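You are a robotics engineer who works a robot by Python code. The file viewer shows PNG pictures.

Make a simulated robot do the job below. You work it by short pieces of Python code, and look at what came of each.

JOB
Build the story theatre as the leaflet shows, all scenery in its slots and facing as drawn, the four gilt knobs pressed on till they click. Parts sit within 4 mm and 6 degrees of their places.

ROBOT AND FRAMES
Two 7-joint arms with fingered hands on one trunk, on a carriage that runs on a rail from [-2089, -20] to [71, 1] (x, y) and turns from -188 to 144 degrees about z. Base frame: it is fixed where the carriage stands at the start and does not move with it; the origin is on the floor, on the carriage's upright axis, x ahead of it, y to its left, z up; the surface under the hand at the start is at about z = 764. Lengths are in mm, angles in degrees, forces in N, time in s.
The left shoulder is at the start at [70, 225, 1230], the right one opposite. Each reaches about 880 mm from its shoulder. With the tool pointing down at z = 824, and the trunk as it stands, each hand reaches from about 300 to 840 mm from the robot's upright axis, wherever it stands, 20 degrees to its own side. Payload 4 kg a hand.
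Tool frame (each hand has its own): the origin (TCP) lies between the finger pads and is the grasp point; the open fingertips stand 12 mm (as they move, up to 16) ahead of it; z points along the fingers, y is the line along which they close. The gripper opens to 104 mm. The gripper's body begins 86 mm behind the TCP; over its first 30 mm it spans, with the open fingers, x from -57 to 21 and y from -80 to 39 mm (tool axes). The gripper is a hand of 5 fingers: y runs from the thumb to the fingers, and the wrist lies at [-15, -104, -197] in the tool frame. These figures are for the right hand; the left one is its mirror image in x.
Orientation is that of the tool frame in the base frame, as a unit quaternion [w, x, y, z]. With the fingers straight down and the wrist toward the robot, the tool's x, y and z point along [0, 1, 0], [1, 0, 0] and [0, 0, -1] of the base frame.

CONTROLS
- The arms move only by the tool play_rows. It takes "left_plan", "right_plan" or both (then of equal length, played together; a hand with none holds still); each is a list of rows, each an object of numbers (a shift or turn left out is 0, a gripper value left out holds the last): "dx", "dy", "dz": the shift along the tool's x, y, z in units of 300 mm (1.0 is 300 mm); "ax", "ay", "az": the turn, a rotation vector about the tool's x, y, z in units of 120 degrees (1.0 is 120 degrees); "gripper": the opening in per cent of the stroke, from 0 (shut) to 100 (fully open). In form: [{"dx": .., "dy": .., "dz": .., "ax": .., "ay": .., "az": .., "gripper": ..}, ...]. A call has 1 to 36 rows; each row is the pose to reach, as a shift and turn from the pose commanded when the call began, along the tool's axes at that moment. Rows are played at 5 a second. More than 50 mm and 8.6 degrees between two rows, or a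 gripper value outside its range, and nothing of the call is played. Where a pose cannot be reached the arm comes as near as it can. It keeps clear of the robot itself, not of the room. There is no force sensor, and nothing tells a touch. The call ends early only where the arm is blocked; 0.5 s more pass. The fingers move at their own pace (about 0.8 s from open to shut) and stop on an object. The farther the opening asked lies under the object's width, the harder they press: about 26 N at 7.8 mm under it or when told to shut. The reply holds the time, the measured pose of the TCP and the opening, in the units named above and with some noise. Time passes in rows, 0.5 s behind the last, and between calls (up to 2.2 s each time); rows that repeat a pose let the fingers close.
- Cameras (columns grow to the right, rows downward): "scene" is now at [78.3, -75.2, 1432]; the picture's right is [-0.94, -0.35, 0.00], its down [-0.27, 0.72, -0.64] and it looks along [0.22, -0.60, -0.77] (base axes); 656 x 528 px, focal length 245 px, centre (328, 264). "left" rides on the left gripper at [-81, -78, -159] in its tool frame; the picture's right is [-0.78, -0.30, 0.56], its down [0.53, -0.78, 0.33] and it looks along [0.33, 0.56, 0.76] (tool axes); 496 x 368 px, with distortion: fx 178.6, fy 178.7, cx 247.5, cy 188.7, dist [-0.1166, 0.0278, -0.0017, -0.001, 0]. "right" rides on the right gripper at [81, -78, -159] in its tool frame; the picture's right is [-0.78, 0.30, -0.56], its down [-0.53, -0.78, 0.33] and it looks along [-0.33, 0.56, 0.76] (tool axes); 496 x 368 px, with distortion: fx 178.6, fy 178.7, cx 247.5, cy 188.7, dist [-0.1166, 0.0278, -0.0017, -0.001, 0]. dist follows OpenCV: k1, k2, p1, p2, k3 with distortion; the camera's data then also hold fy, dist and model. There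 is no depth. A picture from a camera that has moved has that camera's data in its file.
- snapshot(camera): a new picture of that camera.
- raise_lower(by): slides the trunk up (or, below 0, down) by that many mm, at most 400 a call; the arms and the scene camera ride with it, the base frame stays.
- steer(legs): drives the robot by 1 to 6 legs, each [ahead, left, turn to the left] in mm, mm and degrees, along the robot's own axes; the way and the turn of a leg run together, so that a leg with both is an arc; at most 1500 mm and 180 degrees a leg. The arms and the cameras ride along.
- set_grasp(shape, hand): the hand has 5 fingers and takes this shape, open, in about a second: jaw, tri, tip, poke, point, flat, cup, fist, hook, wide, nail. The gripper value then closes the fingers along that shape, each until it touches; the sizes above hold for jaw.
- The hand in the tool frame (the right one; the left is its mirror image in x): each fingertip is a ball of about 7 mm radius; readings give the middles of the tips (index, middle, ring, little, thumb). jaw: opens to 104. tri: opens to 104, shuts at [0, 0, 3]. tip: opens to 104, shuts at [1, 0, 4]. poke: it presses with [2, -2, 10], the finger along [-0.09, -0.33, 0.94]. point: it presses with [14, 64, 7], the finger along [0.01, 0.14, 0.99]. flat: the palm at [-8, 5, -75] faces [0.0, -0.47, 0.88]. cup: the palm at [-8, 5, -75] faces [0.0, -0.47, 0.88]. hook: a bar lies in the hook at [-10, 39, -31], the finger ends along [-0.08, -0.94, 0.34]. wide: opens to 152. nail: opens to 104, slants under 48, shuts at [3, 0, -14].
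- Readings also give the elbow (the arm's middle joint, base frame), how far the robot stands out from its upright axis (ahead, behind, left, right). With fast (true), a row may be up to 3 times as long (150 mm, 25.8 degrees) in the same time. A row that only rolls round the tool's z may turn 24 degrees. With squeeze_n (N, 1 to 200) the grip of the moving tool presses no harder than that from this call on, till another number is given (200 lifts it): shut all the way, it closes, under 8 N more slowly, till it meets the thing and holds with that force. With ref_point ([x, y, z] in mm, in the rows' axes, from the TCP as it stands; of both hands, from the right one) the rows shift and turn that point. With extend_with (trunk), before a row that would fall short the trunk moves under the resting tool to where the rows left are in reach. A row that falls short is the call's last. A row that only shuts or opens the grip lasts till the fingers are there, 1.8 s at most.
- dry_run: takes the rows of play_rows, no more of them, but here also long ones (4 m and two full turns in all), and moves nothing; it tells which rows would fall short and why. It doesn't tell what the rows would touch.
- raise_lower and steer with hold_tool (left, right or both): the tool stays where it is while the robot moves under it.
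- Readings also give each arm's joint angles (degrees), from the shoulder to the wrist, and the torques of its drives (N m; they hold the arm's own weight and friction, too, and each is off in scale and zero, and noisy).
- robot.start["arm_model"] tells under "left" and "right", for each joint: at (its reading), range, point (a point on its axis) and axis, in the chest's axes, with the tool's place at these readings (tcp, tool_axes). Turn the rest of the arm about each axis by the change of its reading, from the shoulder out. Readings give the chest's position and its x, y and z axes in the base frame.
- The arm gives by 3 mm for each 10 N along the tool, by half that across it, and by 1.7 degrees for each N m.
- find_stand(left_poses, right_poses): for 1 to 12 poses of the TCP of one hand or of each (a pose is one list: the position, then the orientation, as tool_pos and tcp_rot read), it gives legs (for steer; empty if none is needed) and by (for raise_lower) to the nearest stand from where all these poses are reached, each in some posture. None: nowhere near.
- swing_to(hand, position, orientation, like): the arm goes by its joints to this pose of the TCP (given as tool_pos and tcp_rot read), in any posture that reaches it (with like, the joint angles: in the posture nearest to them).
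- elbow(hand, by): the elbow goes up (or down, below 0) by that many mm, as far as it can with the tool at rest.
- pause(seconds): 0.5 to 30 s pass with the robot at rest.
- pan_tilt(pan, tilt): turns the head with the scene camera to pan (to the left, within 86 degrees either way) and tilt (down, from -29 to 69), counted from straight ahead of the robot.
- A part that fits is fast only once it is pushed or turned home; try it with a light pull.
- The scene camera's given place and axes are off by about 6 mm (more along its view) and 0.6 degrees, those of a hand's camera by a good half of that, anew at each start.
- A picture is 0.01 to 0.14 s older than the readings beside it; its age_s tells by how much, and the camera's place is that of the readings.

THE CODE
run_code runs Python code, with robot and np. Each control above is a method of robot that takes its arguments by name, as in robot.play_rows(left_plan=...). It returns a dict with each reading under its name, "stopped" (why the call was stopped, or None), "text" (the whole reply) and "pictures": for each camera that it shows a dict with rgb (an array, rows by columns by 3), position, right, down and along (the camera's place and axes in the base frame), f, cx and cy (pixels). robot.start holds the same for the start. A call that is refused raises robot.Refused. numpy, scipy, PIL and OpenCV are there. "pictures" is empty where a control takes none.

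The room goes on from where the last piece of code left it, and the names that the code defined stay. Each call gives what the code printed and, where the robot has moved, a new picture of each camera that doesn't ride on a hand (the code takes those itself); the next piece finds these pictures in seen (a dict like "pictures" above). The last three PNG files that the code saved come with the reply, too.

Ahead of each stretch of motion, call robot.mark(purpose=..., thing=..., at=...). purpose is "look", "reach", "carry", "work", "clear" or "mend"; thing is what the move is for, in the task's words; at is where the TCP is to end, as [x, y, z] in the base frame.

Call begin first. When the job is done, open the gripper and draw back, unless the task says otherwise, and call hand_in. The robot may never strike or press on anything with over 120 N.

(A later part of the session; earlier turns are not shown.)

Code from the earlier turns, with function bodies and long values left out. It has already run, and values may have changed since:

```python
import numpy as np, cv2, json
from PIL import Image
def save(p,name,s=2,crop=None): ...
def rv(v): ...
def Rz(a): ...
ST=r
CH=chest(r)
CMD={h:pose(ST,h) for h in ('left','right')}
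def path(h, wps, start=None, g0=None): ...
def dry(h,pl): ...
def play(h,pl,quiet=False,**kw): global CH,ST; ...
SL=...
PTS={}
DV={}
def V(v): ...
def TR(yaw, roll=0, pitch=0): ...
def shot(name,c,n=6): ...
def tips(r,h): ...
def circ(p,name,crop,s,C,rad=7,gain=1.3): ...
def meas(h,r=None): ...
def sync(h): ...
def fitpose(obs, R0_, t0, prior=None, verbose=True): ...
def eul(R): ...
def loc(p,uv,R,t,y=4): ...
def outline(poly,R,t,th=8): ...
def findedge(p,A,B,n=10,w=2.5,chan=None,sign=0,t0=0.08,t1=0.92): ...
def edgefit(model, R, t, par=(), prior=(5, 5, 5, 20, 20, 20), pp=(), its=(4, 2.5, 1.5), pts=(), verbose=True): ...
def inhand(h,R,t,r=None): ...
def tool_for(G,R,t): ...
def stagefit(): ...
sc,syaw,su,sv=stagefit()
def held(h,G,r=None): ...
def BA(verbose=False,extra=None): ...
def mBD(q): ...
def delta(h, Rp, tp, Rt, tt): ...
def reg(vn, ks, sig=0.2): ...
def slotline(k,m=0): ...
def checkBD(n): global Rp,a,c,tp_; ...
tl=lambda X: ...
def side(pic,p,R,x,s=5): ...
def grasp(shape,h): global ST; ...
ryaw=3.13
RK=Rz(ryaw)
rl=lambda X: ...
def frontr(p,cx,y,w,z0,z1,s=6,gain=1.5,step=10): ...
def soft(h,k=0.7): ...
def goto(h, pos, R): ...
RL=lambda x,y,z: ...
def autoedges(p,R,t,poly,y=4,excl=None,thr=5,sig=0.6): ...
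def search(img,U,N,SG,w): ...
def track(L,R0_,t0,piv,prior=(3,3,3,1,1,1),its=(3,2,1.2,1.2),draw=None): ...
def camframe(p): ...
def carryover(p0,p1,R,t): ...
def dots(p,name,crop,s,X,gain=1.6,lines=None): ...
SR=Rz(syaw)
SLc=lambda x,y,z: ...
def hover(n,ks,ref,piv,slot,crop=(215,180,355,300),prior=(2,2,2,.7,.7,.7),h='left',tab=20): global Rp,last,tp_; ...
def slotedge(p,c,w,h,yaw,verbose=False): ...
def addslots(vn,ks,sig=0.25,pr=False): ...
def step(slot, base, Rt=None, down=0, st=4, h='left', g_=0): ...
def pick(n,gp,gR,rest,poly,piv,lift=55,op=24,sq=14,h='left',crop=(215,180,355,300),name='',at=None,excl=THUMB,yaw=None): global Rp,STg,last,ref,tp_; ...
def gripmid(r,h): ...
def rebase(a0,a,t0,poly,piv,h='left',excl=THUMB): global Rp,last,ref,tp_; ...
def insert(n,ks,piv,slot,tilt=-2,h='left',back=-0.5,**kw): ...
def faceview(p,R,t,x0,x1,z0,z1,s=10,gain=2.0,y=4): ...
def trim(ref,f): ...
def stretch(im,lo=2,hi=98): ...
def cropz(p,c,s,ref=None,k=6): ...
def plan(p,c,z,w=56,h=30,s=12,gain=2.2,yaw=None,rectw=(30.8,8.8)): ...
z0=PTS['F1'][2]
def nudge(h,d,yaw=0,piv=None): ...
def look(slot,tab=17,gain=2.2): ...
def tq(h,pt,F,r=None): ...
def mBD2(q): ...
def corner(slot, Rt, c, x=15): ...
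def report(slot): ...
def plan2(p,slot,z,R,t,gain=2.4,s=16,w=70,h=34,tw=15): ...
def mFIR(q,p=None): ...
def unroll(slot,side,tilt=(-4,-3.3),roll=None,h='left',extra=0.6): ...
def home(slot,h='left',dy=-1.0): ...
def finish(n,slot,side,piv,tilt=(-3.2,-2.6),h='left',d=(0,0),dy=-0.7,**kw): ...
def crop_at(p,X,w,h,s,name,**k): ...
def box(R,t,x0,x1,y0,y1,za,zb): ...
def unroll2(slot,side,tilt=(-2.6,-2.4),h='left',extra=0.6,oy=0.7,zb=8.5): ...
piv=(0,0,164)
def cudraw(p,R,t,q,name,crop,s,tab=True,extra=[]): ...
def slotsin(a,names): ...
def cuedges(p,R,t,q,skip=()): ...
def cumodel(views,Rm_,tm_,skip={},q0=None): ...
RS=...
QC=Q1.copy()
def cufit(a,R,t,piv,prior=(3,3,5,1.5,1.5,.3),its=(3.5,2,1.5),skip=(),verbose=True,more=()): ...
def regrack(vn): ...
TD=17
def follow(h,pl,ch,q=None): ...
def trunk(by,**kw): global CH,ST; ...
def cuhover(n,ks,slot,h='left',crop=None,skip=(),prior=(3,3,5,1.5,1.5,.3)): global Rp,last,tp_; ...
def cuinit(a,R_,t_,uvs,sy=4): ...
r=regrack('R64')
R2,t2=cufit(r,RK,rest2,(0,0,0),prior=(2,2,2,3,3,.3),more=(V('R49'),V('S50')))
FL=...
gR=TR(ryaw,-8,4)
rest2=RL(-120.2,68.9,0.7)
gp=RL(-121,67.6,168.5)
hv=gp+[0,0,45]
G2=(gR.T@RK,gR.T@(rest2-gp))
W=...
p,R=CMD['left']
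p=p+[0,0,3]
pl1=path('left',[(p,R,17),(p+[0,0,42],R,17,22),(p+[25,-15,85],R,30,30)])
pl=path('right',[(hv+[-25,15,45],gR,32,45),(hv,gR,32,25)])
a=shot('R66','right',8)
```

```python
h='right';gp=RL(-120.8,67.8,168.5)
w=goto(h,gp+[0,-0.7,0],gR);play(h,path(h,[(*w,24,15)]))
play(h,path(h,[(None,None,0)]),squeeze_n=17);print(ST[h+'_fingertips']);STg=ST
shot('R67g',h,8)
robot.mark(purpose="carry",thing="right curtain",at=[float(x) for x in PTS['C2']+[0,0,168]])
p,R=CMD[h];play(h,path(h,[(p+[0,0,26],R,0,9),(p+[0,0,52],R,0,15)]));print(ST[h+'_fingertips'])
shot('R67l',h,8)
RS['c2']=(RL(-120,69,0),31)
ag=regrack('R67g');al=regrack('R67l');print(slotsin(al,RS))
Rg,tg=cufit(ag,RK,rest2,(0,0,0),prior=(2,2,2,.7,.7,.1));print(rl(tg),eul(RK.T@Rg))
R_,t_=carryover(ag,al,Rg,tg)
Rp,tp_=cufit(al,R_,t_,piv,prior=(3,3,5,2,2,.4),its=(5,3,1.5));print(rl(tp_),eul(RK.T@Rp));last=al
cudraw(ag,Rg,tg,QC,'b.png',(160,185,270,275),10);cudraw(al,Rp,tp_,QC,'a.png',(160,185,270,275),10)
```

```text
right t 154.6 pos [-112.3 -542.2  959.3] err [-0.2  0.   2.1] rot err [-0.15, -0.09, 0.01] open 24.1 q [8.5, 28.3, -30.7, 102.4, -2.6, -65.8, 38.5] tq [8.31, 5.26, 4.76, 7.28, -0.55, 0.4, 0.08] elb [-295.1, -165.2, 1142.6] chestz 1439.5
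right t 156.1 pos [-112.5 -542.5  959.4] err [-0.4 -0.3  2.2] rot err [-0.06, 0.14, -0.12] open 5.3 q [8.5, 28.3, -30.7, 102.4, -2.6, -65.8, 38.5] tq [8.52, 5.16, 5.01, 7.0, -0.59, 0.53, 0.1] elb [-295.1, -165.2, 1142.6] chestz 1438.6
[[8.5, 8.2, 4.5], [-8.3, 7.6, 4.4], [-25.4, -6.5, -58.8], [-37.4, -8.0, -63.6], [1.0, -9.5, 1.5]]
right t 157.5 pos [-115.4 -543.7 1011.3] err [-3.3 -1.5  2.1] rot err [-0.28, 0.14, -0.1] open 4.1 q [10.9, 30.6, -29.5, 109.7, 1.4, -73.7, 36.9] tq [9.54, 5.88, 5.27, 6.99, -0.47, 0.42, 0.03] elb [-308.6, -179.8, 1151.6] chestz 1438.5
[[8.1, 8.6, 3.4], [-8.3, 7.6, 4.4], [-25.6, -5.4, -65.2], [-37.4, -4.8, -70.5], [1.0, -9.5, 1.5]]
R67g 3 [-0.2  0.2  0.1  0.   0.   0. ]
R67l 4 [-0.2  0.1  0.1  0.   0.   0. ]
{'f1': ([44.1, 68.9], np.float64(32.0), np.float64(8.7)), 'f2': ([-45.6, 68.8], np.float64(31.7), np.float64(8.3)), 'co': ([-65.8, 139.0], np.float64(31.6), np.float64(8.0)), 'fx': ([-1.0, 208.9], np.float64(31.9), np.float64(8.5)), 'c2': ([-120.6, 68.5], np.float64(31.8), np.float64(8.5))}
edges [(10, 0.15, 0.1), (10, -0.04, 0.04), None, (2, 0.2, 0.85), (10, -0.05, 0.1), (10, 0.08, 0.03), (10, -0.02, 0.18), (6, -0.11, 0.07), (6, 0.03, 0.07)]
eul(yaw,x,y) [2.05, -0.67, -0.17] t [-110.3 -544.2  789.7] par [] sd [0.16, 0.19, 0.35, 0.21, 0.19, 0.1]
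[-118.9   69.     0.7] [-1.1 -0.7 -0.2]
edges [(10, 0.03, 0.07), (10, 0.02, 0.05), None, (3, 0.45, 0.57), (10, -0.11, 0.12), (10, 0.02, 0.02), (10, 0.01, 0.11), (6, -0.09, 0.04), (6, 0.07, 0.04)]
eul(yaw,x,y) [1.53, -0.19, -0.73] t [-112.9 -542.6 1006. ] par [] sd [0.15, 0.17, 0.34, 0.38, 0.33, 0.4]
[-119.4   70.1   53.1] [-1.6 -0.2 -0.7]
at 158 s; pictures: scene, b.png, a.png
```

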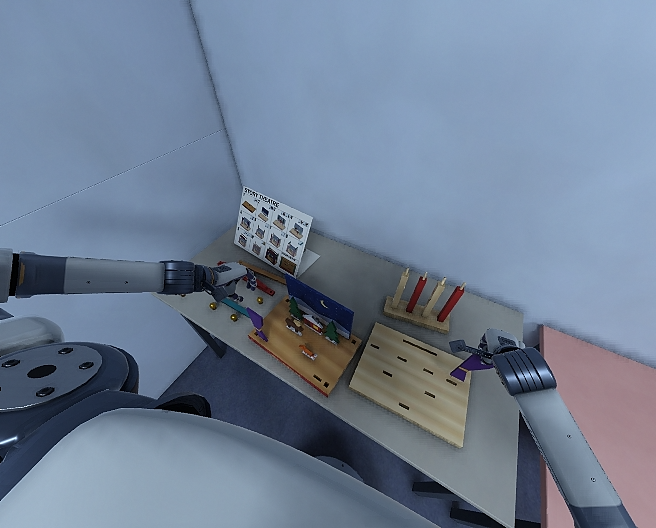

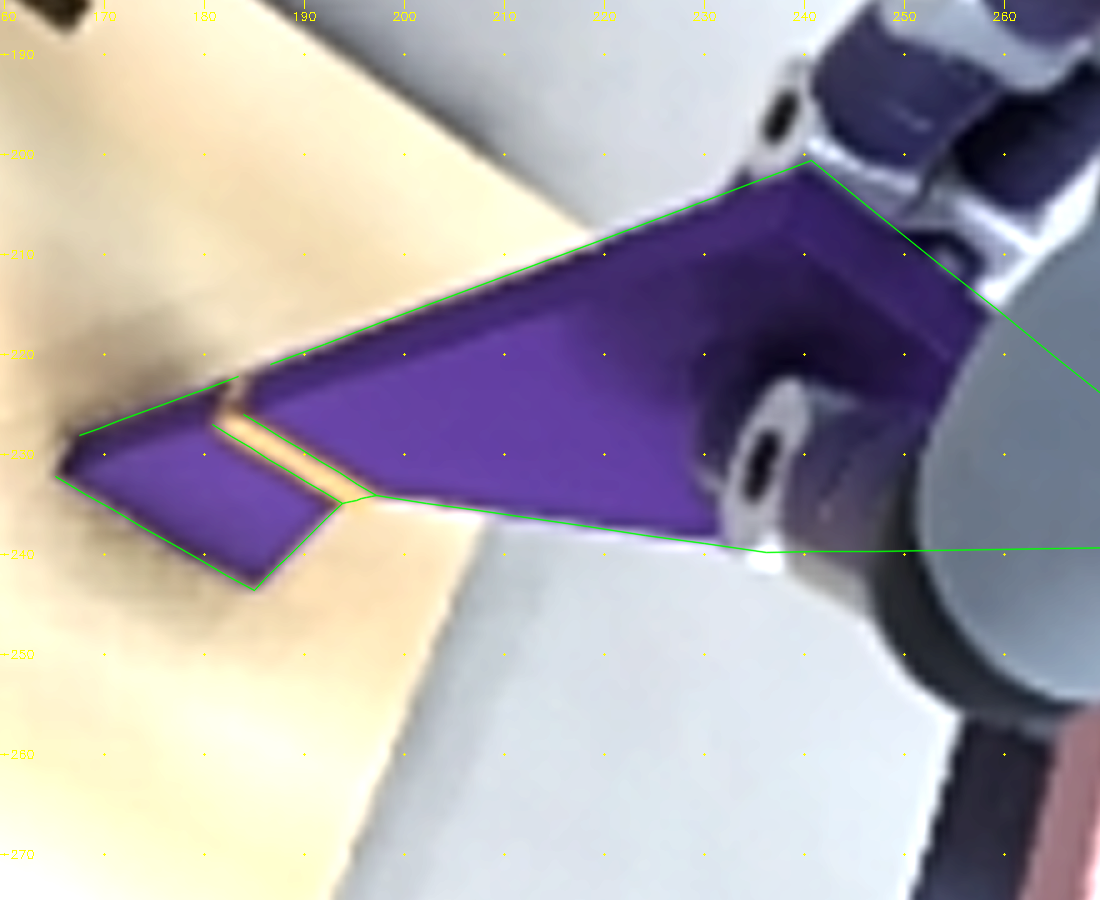

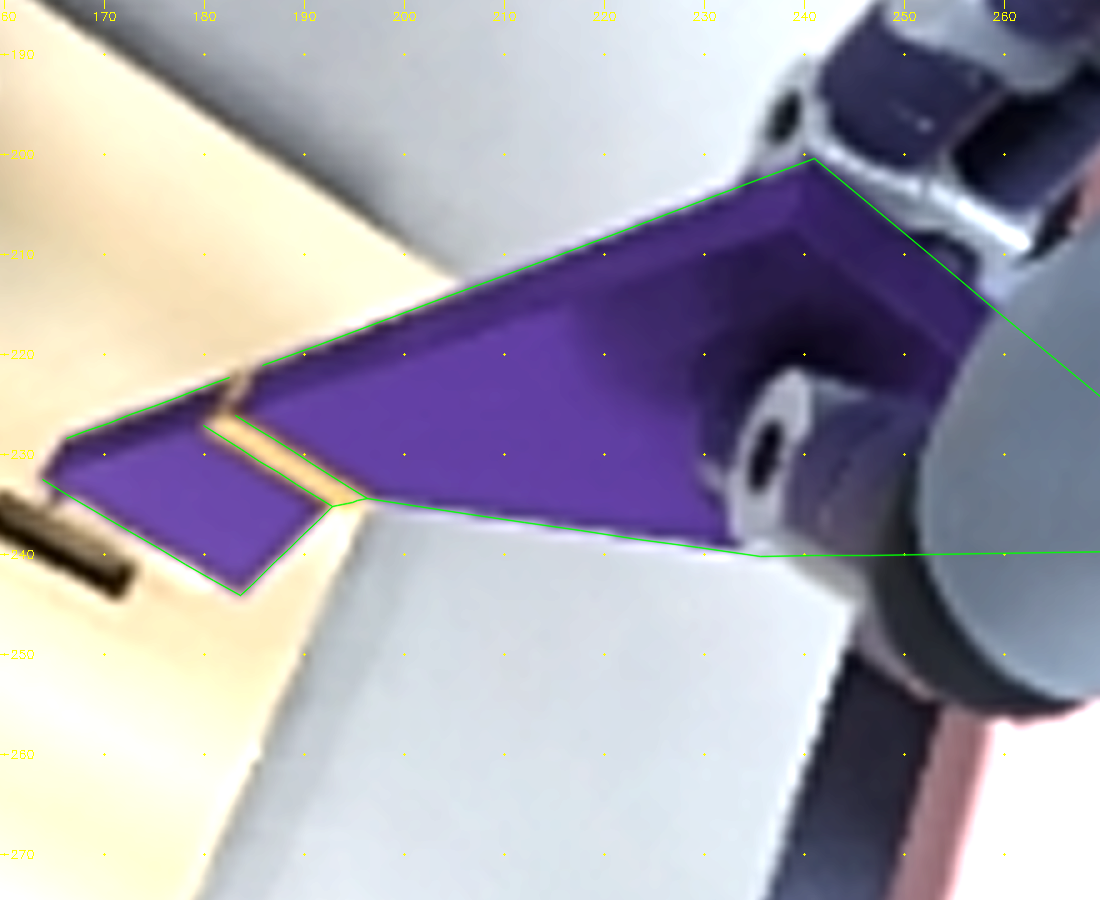

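```python
_ce2=cuedges
def cuedges(p,R,t,q,skip=()):
    c=R.T@(np.array(p['position'])-t)
    if c[0]<20: return _ce2(p,R,t,q,skip=skip)
    out=_ce2(p,R,t,q,skip=tuple(skip)+(4,))
    for o in out:
        if o[1][0]==q[0] and o[2][2]==q[1] and o[2][0]==q[0]: o[3].update(t0=0.05,t1=0.7)
        if o[1][2]==q[1] and o[2][2]==q[1]: o[3].update(t0=0.03,t1=0.2,chan=None,n=5)
        if o[1][2]==q[4]: o[3].update(t0=0.25,t1=0.92)
    return out
Rp,tp_=cufit(al,Rp,tp_,piv,prior=(3,3,5,2,2,.4),its=(2,1.5));print(rl(tp_),eul(RK.T@Rp))
h='right';G=inhand(h,Rp,tp_);soft(h);slot='C2'
Rt=SR@rv([0,0,0])@rv([0,-6.5,0])
W=[(*tool_for(G,Rz(60),(0,-490,852)),0,40),(*tool_for(G,Rz(125),(125,-400,852)),0,40),(*tool_for(G,Rz(-12)@rv([0,-5,0])@FL,PTS['C2']+[-45,0,48]),0,30),
   (*tool_for(G,Rt@FL,corner(slot,Rt,(-15,0,16),-15)),0,22),(*tool_for(G,Rt@FL,corner(slot,Rt,(-12.3,0,7),-15)),0,10)]
pl=path(h,W);d=dry(h,pl);print(len(pl),d)
if 'every row' in d:
    play(h,pl);print(ST['right_fingertips'])
    a=shot('R68',h,8);save(a,'c.png',2.4)
    R_,t_=carryover(last,a,Rp,tp_);cudraw(a,R_,t_,QC,'a.png',(150,185,260,275),10,extra=[slotline(slot)])
```

```text
edges [(10, 0.03, 0.07), (10, 0.02, 0.04), (4, 0.37, 0.39), (10, 0.07, 0.09), (10, 0.0, 0.03), (10, -0.12, 0.11), (6, -0.16, 0.04), (6, -0.04, 0.04)]
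eul(yaw,x,y) [1.65, 0.08, -0.95] t [-113.3 -543.1 1006.5] par [] sd [0.13, 0.14, 0.38, 0.37, 0.39, 0.6]
[-119.1   70.4   53.5] [-1.5  0.1 -1. ]
26 every row is in reach
right fingertips at the last pose, as now bent (base frame): [[252.0, -321.0, 981.0], [267.0, -322.0, 986.0], [264.0, -340.0, 1056.0], [274.0, -341.0, 1065.0], [259.0, -339.0, 984.0]]
right t 163.2 pos [ 258.1 -331.2  986. ] err [ 1.2 -1.1  0.3] rot err [0.31, 0.04, 0.15] open 4.3 q [49.9, -4.0, -81.0, 64.8, 93.3, -82.2, -115.3] tq [12.86, -4.57, 6.65, 4.81, 0.84, -0.13, 0.04] elb [-82.6, -346.1, 1224.9] chestz 1438.4
[[8.1, 8.6, 3.4], [-10.5, 6.5, 4.2], [-25.0, -3.5, -64.3], [-37.4, -4.8, -70.5], [1.0, -9.5, 1.5]]
at 163 s; pictures: scene, c.png, a.png
```

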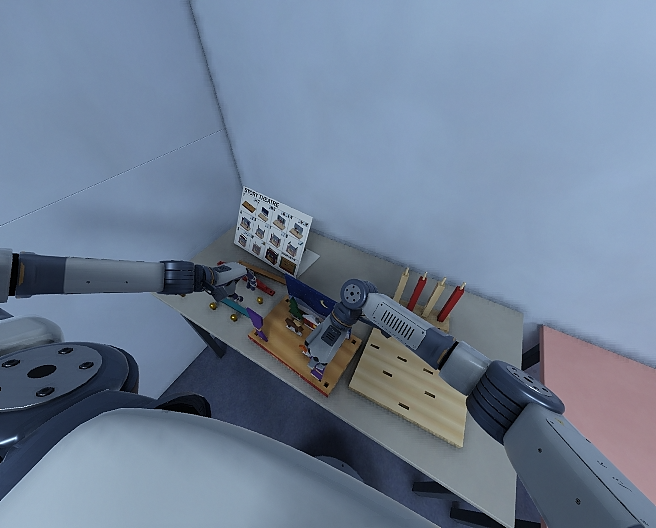

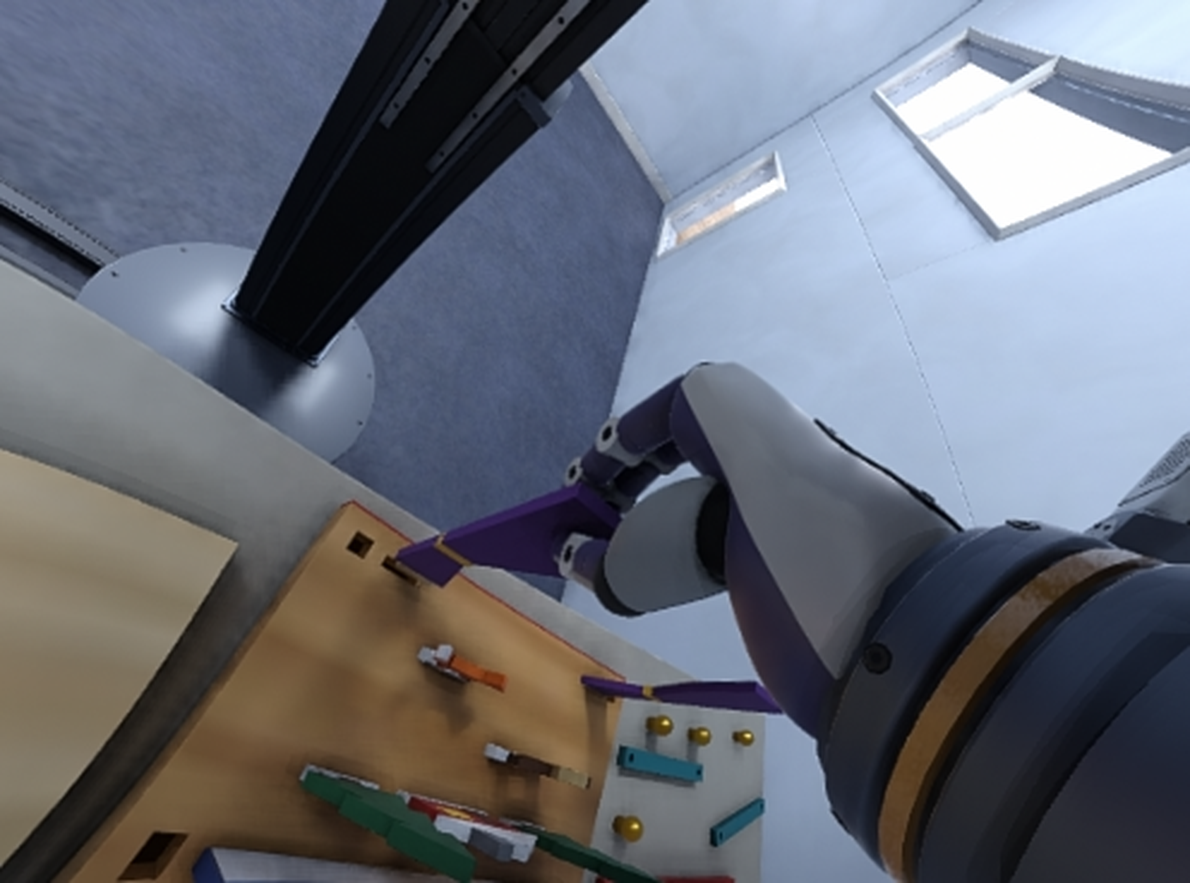

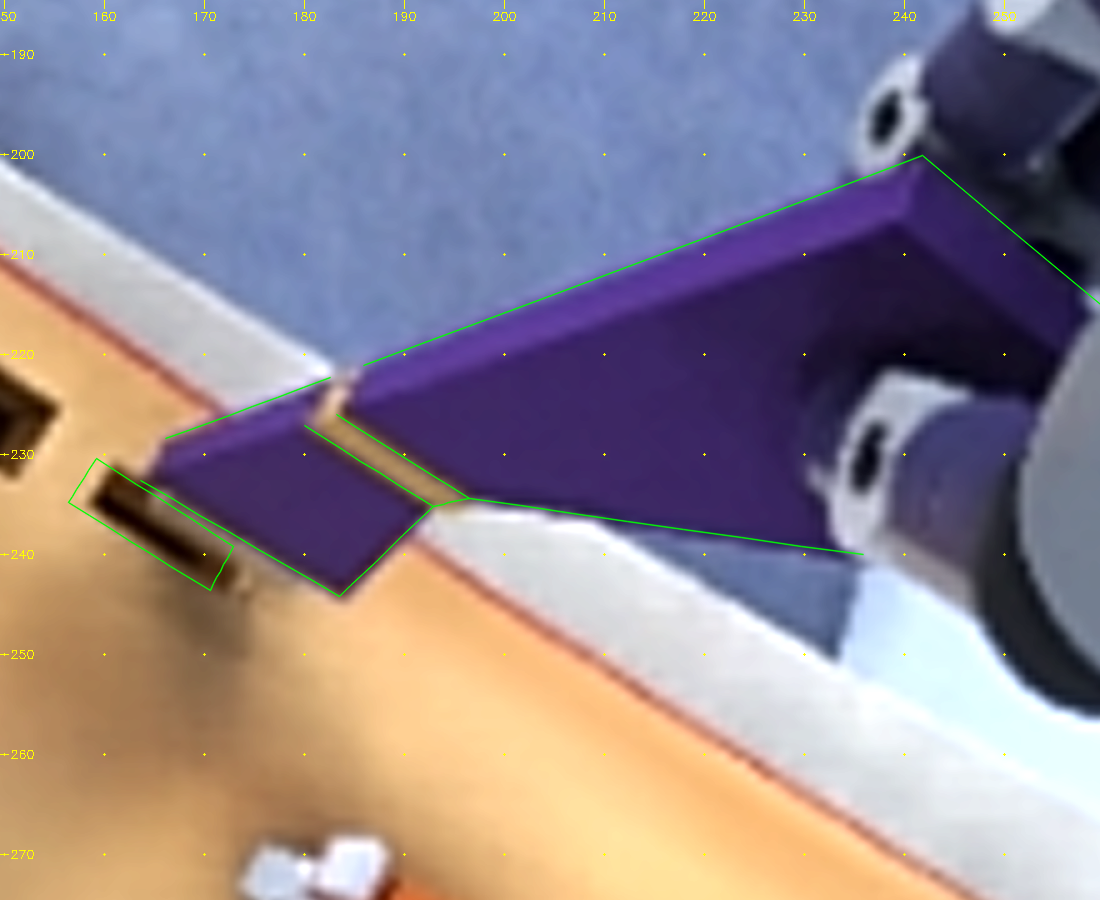

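```python
def plan3(p,slot,R,t,gain=1.5,sy=-4,s=16,w=70,h=34):
    z=z0;im=plan(p,PTS[slot],z,w=w,h=h,s=s,gain=gain);c=np.array([*PTS[slot][:2],z]);o=np.array(p['position'])
    def f(X):
        X=o+(X-o)*(z-o[2])/(X[2]-o[2]);l=SR.T@(X-c);return (int((w/2-l[0])*s),int((h/2+l[1])*s))
    for x,zz in [(15,0),(15,-TD),(-15,-TD),(-15,0),(20,0),(-20,0)]: cv2.circle(im,f(R@[x,sy,zz]+t),3,(255,0,255),-1)
    return im
def cuhover2(n,ks,slot,new=True):
    global Rp,tp_,last
    nm='R'+n
    if new: shot(nm,'right',8)
    a=reg(nm,ks);R_,t_=carryover(last,a,Rp@FL,tp_);R1,tp_=cufit(a,R_,t_,piv,prior=(3,3,5,1.5,1.5,.3));Rp=R1@FL;last=a
    print('piece eul',eul(SR.T@Rp),'base offset',SR.T@(tp_-PTS[slot]));report(slot)
    cudraw(a,R1,tp_,QC,'a.png',(140,190,250,270),10,extra=[slotline(slot),slotline('PFR')])
    Image.fromarray(plan3(a,slot,Rp,tp_)).save('b.png')
Rp=Rp@FL;KS=['PFR','PBR']
cuhover2('68',KS,slot,new=False)
Image.fromarray(faceview(last,Rp,tp_,-45,45,-40,40,s=10,gain=1.5,y=-4)).save('c.png')
```

```text
R68 dv [-1.35, -0.19, -0.27, -0.03, 0.16, 0.02] res 0.18
edges [(10, 0.1, 0.06), (10, 0.02, 0.06), (5, 0.03, 0.51), (9, -0.02, 0.35), (10, 0.06, 0.02), (10, -0.04, 0.05), (6, -0.1, 0.03), (6, -0.03, 0.06)]
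eul(yaw,x,y) [174.42, -0.79, 6.68] t [ 258.5 -330.2  979.5] par [] sd [0.1, 0.13, 0.39, 0.34, 0.26, 0.32]
piece eul [-1.8  0.8 -6.7] base offset [ 4.4  2.2 24.5]
low corners [array([21.3,  1.9,  9.4]), array([-8.5,  2.8,  5.9])]
at 163 s; pictures: a.png, b.png, c.png
```

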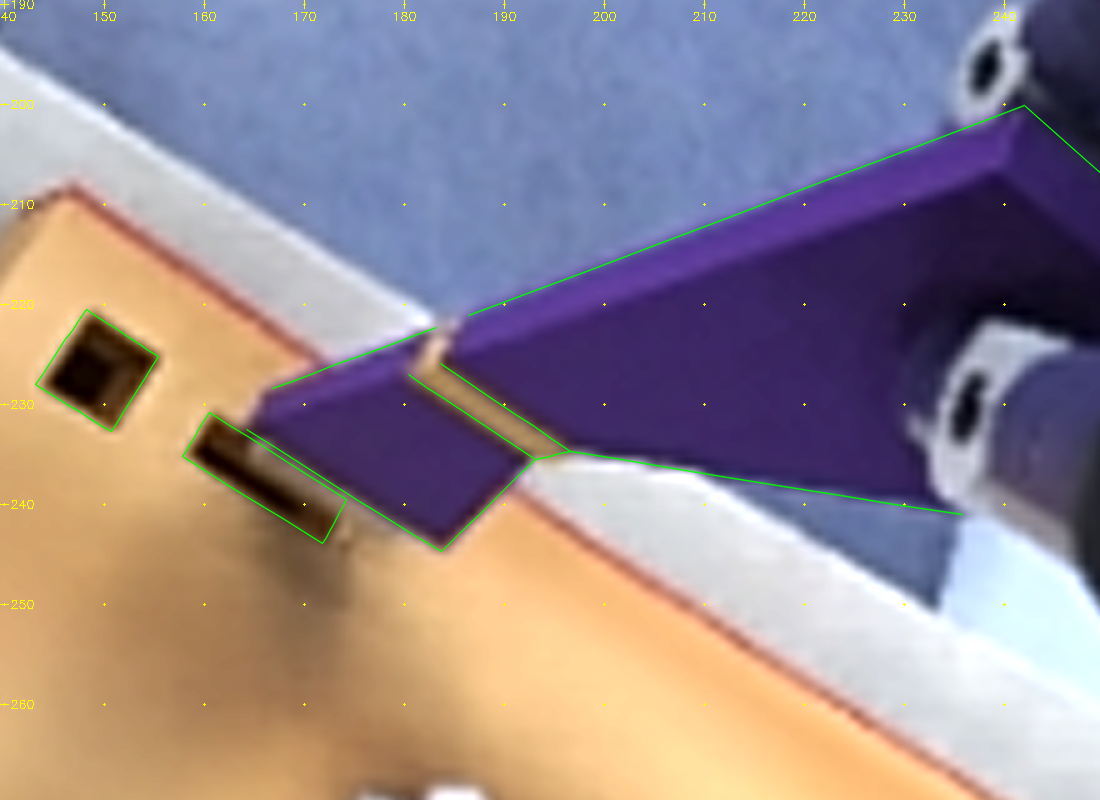

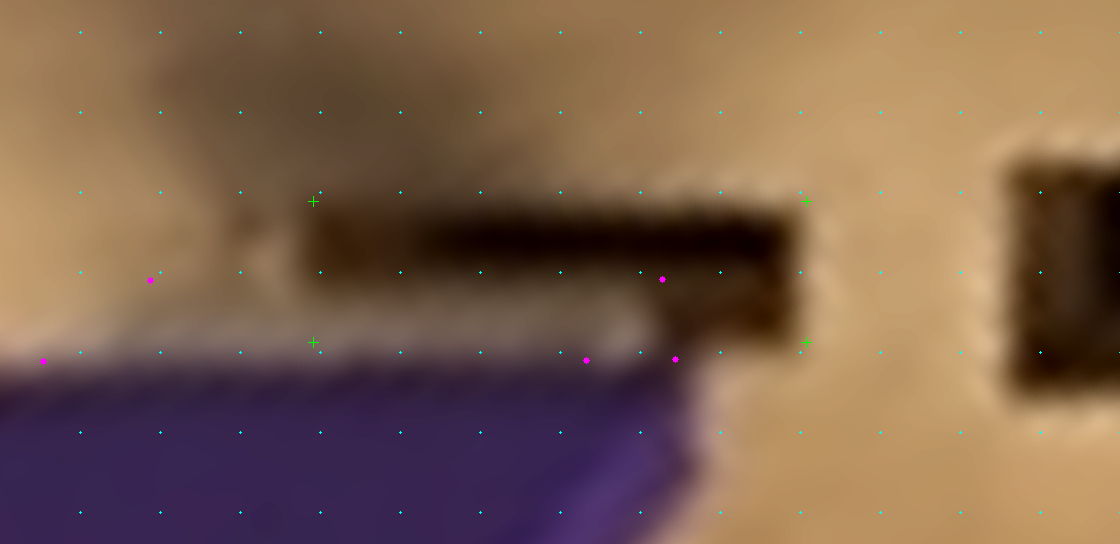

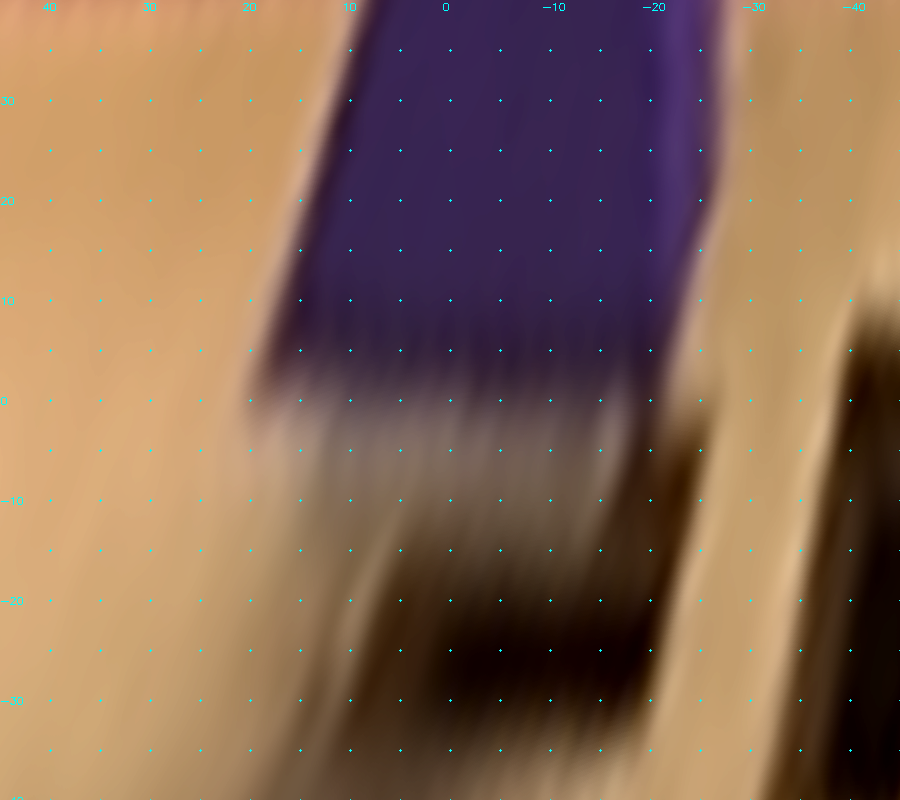

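```python
h='right';Rt=SR@rv([0.6,0,0])@rv([0,-6.5,0])
w=delta(h,Rp,tp_,Rt,corner(slot,Rt,(-12.3,0,2.0),-15));print(w[0]-CMD[h][0])
play(h,path(h,[(w[0]+[0,0,1.5],w[1],0,4),(*w,0,4)]));print(ST['right_fingertips'])
cuhover2('69',KS,slot)
```

```text
[-3.2 -2.2 -3.9]
right t 164.1 pos [ 255.6 -330.7  982.9] err [1.9 1.6 1.1] rot err [0.4, -0.21, -0.11] open 4.3 q [52.0, -3.9, -84.7, 63.9, 97.0, -80.8, -117.4] tq [13.28, -5.06, 6.31, 4.45, 0.82, -0.12, 0.05] elb [-85.9, -355.7, 1230.8] chestz 1438.5
[[8.1, 8.6, 3.4], [-10.5, 6.5, 4.2], [-25.0, -3.5, -64.3], [-37.4, -4.8, -70.5], [1.0, -9.5, 1.5]]
R69 dv [-0.52, -0.26, -0.21, -0.04, 0.07, 0.01] res 0.12
edges [(10, 0.1, 0.07), (10, -0.01, 0.05), (5, -0.0, 0.33), (9, -0.01, 0.22), (10, 0.07, 0.03), (10, -0.04, 0.05), (6, -0.08, 0.03), (6, -0.04, 0.05)]
eul(yaw,x,y) [176.0, -0.81, 6.73] t [ 254.4 -331.7  978.2] par [] sd [0.1, 0.12, 0.37, 0.33, 0.26, 0.32]
piece eul [-0.2  0.8 -6.7] base offset [ 0.4  1.  23.3]
low corners [array([17.3,  1.2,  8.1]), array([-12.5,   1.3,   4.6])]
at 164 s; pictures: scene, a.png, b.png
```

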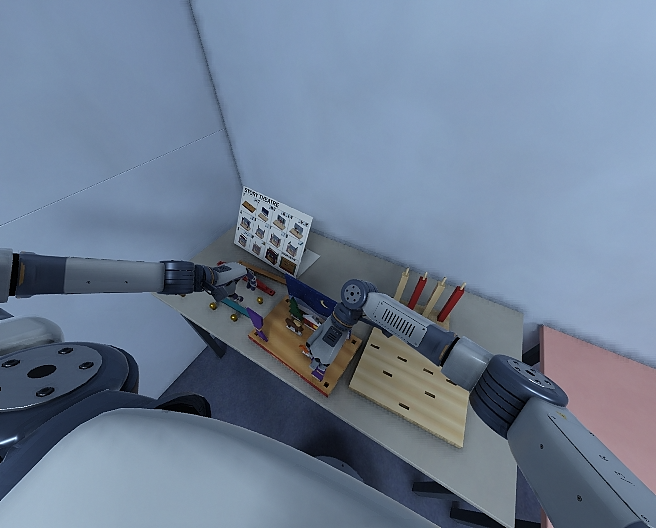

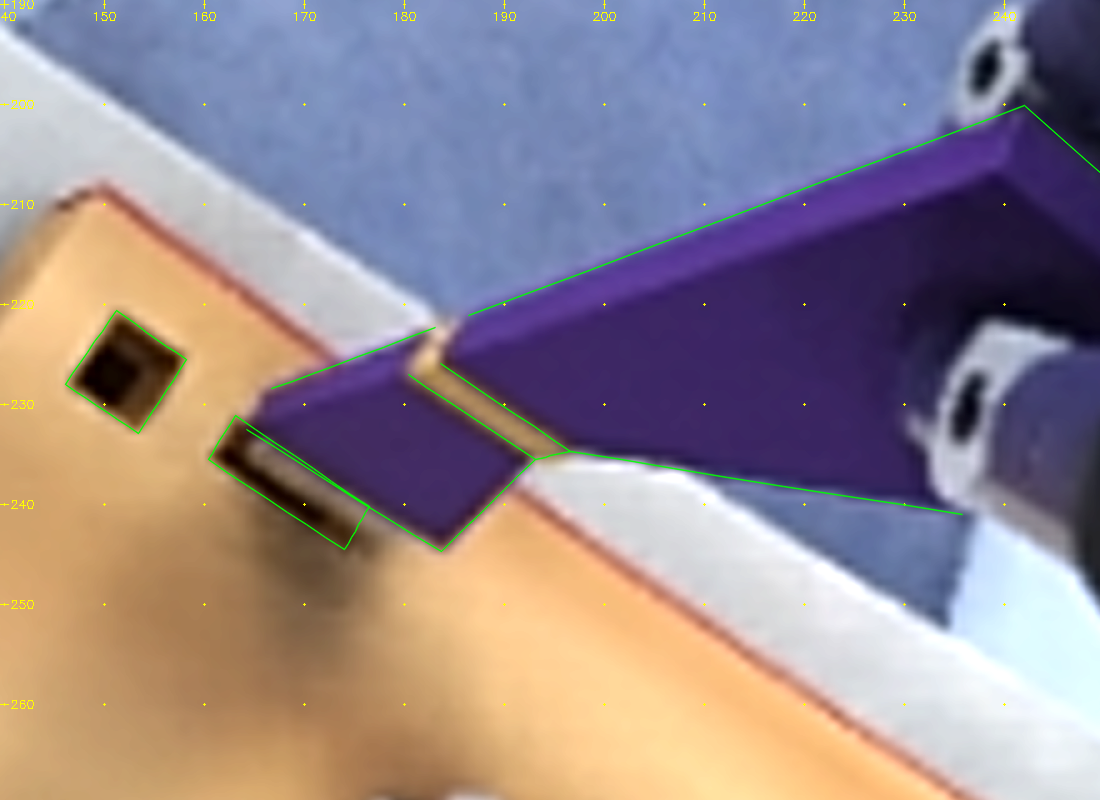

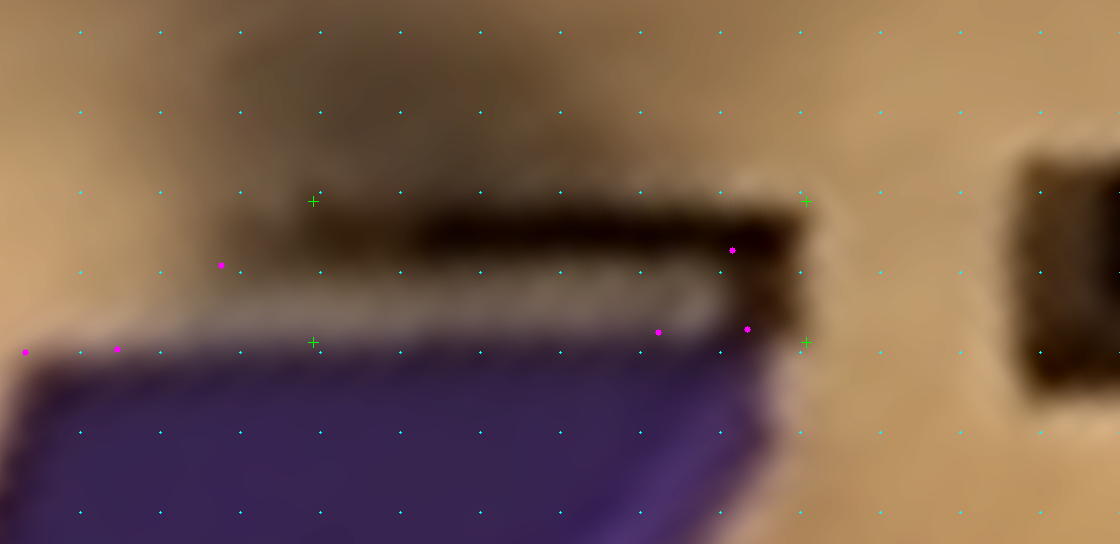

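```python
w0=nudge(h,(-0.2,-1.7,-2.2));w=nudge(h,(-0.5,-1.7,-6.8));play(h,path(h,[(*w0,0,4),(*w,0,2.6)]));print(ST['right_fingertips'])
cuhover2('70',KS,slot)
```

```text
right t 165.2 pos [ 257.1 -331.   979. ] err [4.1 3.  4. ] rot err [0.62, -0.32, -0.08] open 4.4 q [51.8, -4.4, -84.5, 62.5, 97.0, -80.9, -118.5] tq [11.37, -2.75, 4.02, 2.76, -0.09, -0.09, 0.02] elb [-79.7, -350.0, 1234.5] chestz 1439.7
[[8.1, 8.6, 3.4], [-10.1, 8.4, 4.1], [-25.0, -3.5, -64.3], [-37.4, -4.8, -70.5], [-0.8, -9.9, 2.1]]
R70 dv [-0.27, -0.23, -0.15, -0.03, 0.04, 0.0] res 0.09
edges [(10, 0.05, 0.07), (10, 0.02, 0.07), (5, 0.17, 0.37), (10, 0.05, 0.27), (10, 0.05, 0.03), (10, -0.03, 0.33), (6, -0.07, 0.03), (6, 0.04, 0.03)]
eul(yaw,x,y) [178.29, 0.07, 6.19] t [ 256.5 -332.4  974.2] par [] sd [0.11, 0.14, 0.36, 0.36, 0.27, 0.34]
piece eul [ 2.1 -0.1 -6.2] base offset [ 1.1 -1.3 19.1]
low corners [array([17.8, -0.7,  3.8]), array([-12. ,  -1.8,   0.6])]
at 165 s; pictures: scene, a.png, b.png
```

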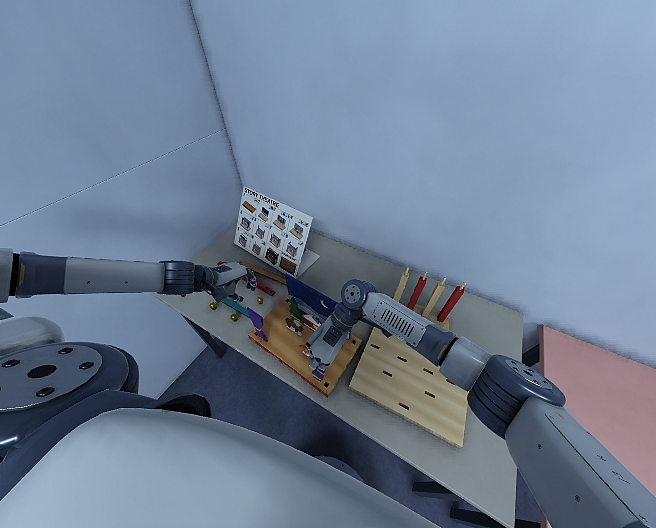

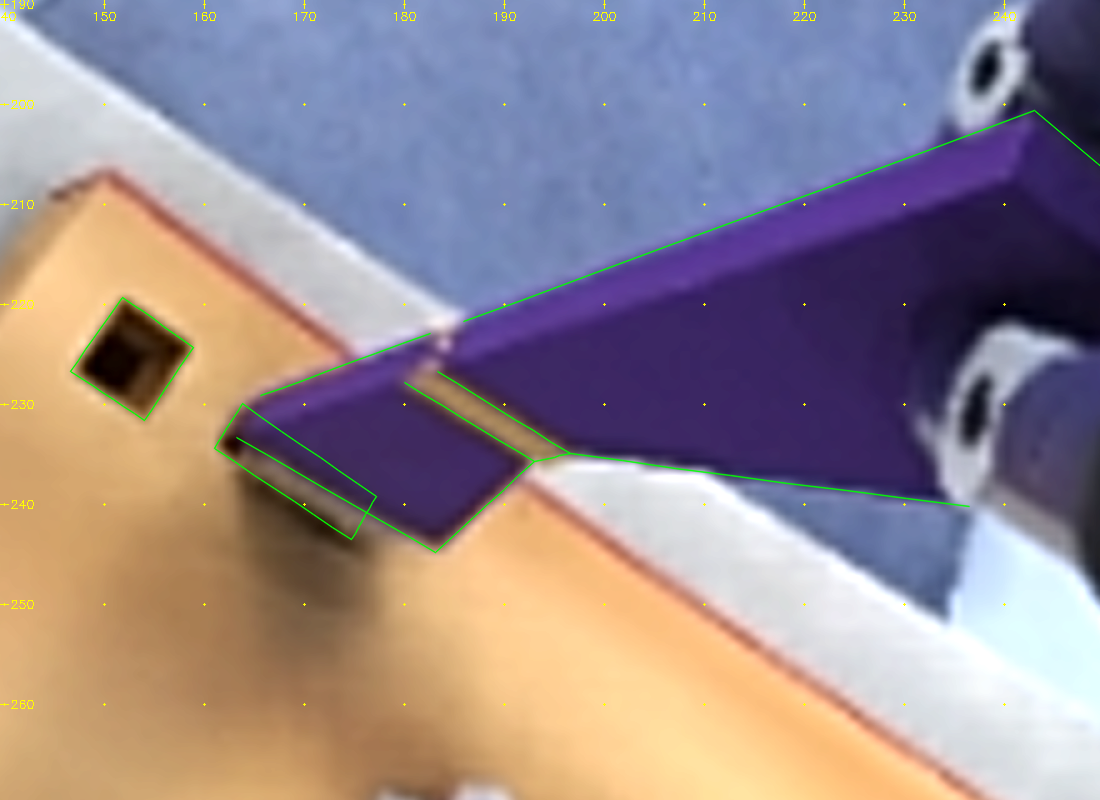

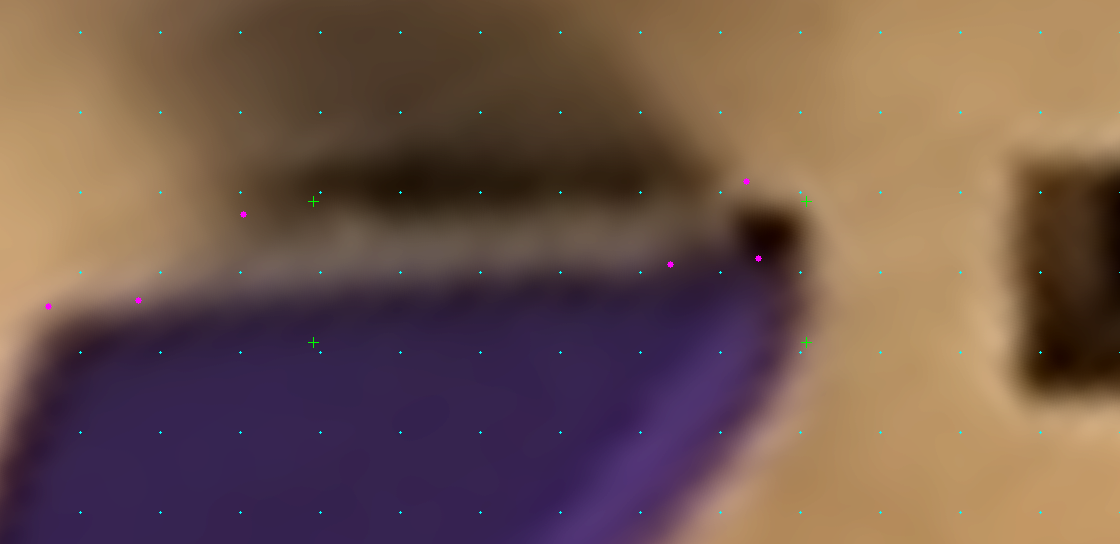

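```python
w=nudge(h,(0,1.2,3.3),yaw=-1.5,piv=tp_+Rp@[-15,0,-TD]);play(h,path(h,[(*w,0,4)]));print(ST['right_fingertips'])
cuhover2('71',KS,slot)
```

```text
right t 165.8 pos [ 255.2 -333.1  978.8] err [ 2.1 -0.6  0.5] rot err [0.36, -0.05, 0.0] open 4.3 q [51.7, -3.6, -84.5, 64.1, 96.5, -80.0, -116.4] tq [12.82, -3.74, 6.12, 4.63, 0.58, -0.04, 0.09] elb [-85.3, -351.6, 1231.5] chestz 1439.5
[[8.1, 8.6, 3.4], [-10.1, 8.4, 4.1], [-25.0, -3.5, -64.3], [-37.4, -4.8, -70.5], [-0.8, -9.9, 2.1]]
R71 dv [-0.26, 0.36, -0.38, 0.05, 0.05, 0.01] res 0.1
edges [(10, 0.1, 0.12), (10, -0.02, 0.08), (5, 0.07, 0.35), (9, -0.05, 0.2), (10, 0.08, 0.04), (10, -0.01, 0.05), (6, -0.08, 0.04), (6, -0.01, 0.06)]
eul(yaw,x,y) [176.62, -0.26, 6.64] t [ 254.5 -333.4  975.9] par [] sd [0.1, 0.13, 0.39, 0.33, 0.24, 0.29]
piece eul [ 0.4  0.3 -6.6] base offset [ 0.4 -2.  20.9]
low corners [array([17.3, -1.8,  5.8]), array([-12.5,  -2.1,   2.3])]
at 166 s; pictures: scene, a.png, b.png
```

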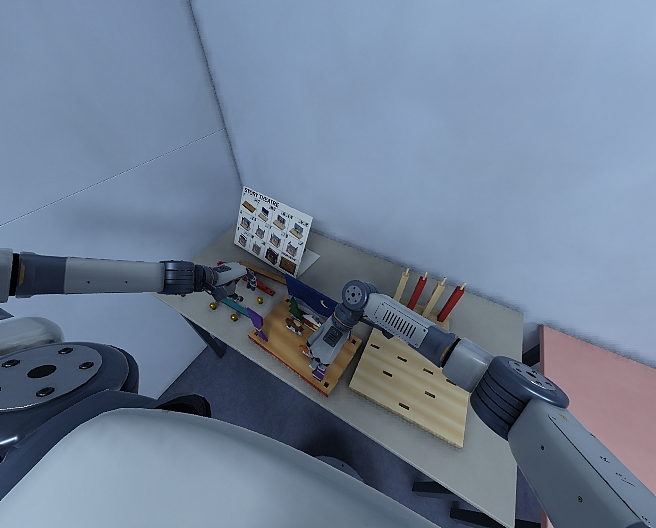

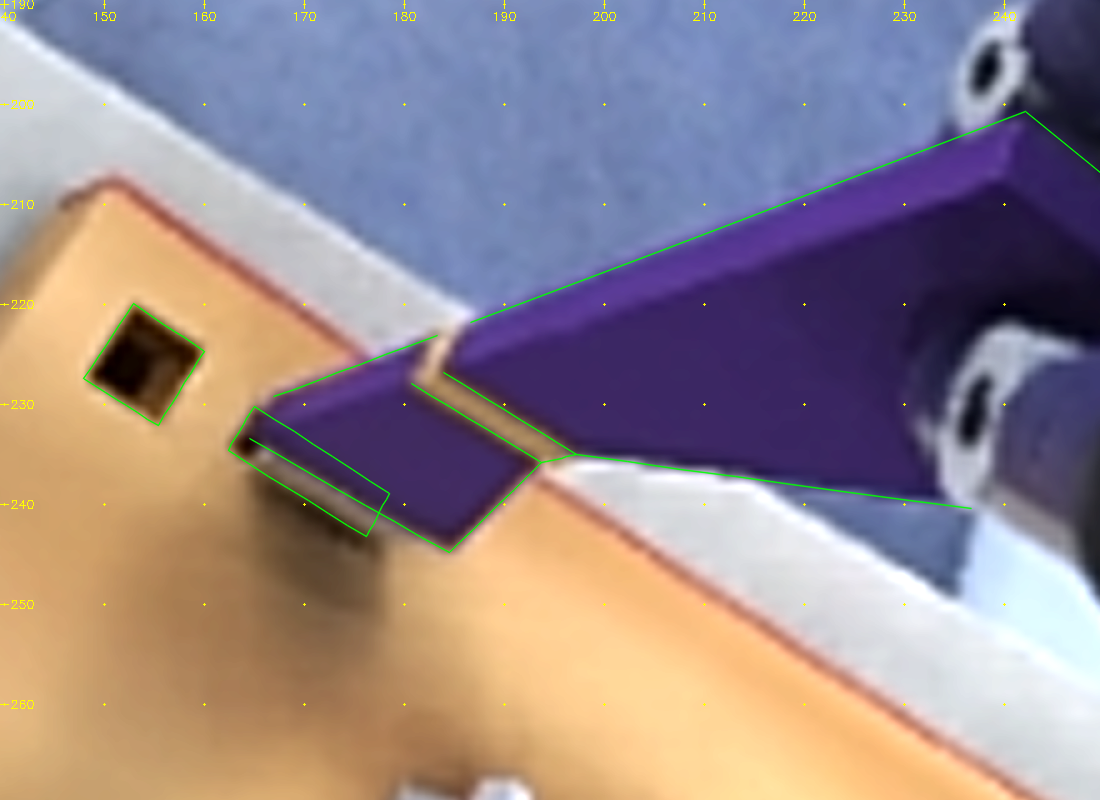

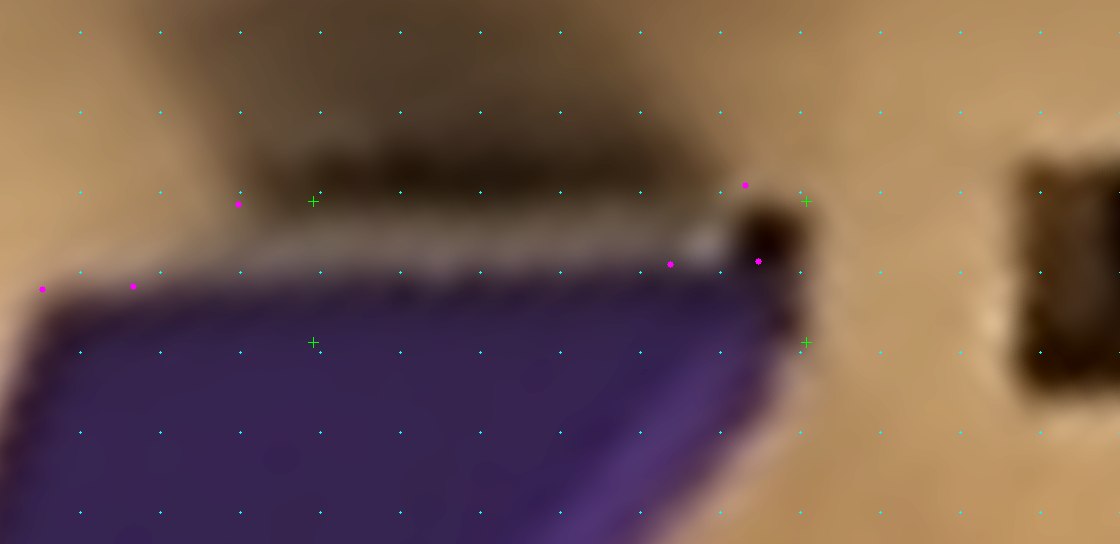

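```python
Gg=inhand('right',Rg,tg,STg);zg=(Gg[0]@piv+Gg[1]);print('grip point in hand at pick',zg)
G=inhand('right',Rp@FL,tp_);print('now',G[0]@piv+G[1])
def fixz(h,FL_=np.eye(3)):
    # slide the model along the camera's rays so that the grip point has the depth it had when gripped
    global Rp,tp_
    p,Rt=meas(h);c=Rp@FL_@piv+tp_;o=np.array(last['position']);d=c-o;k=(zg[2]-(Rt.T@(c-p))[2])/(Rt.T@d)[2]
    R1,tp_=cufit(last,Rp@FL_,tp_+k*d,piv,prior=(3,3,5,1.5,1.5,.01),its=(1.5,1.5),verbose=False);Rp=R1@FL_
    print('fixed: eul',eul(SR.T@Rp),'base',SR.T@(tp_-PTS[slot]));report(slot)
fixz('right',FL)
c=SR.T@(tp_+Rp@[-15,0,-TD]-PTS[slot])
w=nudge(h,(-0.3,-c[1],1.2));play(h,path(h,[(*w,0,4)]));print(ST['right_fingertips'])
cuhover2('72',KS,slot);fixz('right',FL);Image.fromarray(plan3(last,slot,Rp,tp_)).save('b.png')
```

```text
grip point in hand at pick [ 2.4 -0.5  5.4]
now [ 1.4 -0.6  2.6]
fixed: eul [-0.1  0.  -6.5] base [ 1.4 -1.5 18.6]
low corners [array([18.2, -1.5,  3.4]), array([-11.6,  -1.5,   0.1])]
right t 166.4 pos [ 253.9 -330.3  979.9] err [1.  0.8 0.4] rot err [0.36, -0.05, 0.0] open 4.3 q [51.6, -3.3, -84.5, 64.8, 96.3, -79.9, -116.0] tq [14.15, -4.01, 6.79, 5.05, 0.87, -0.2, 0.11] elb [-86.4, -352.4, 1230.8] chestz 1439.6
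[[8.1, 8.6, 3.4], [-10.1, 8.4, 4.1], [-25.0, -3.5, -64.3], [-37.4, -4.8, -70.5], [-0.8, -9.9, 2.1]]
R72 dv [-0.97, 0.18, -0.15, 0.02, 0.11, 0.03] res 0.0
edges [(10, 0.09, 0.05), (10, 0.02, 0.07), (5, 0.24, 0.33), (9, 0.05, 0.26), (10, 0.07, 0.04), (10, -0.08, 0.14), (6, -0.12, 0.05), (6, -0.05, 0.06)]
eul(yaw,x,y) [176.06, 0.71, 6.37] t [ 255.8 -330.2  973.6] par [] sd [0.11, 0.13, 0.41, 0.39, 0.3, 0.41]
piece eul [-0.1 -0.7 -6.4] base offset [ 0.8 -1.7 18.6]
low corners [array([17.6, -1.9,  3.4]), array([-12.3,  -1.9,   0. ])]
fixed: eul [ 0.1 -0.6 -6.4] base [ 0.3 -1.9 19.6]
low corners [array([17.2, -2. ,  4.3]), array([-12.6,  -2.1,   1. ])]
at 166 s; pictures: scene, a.png, b.png
```

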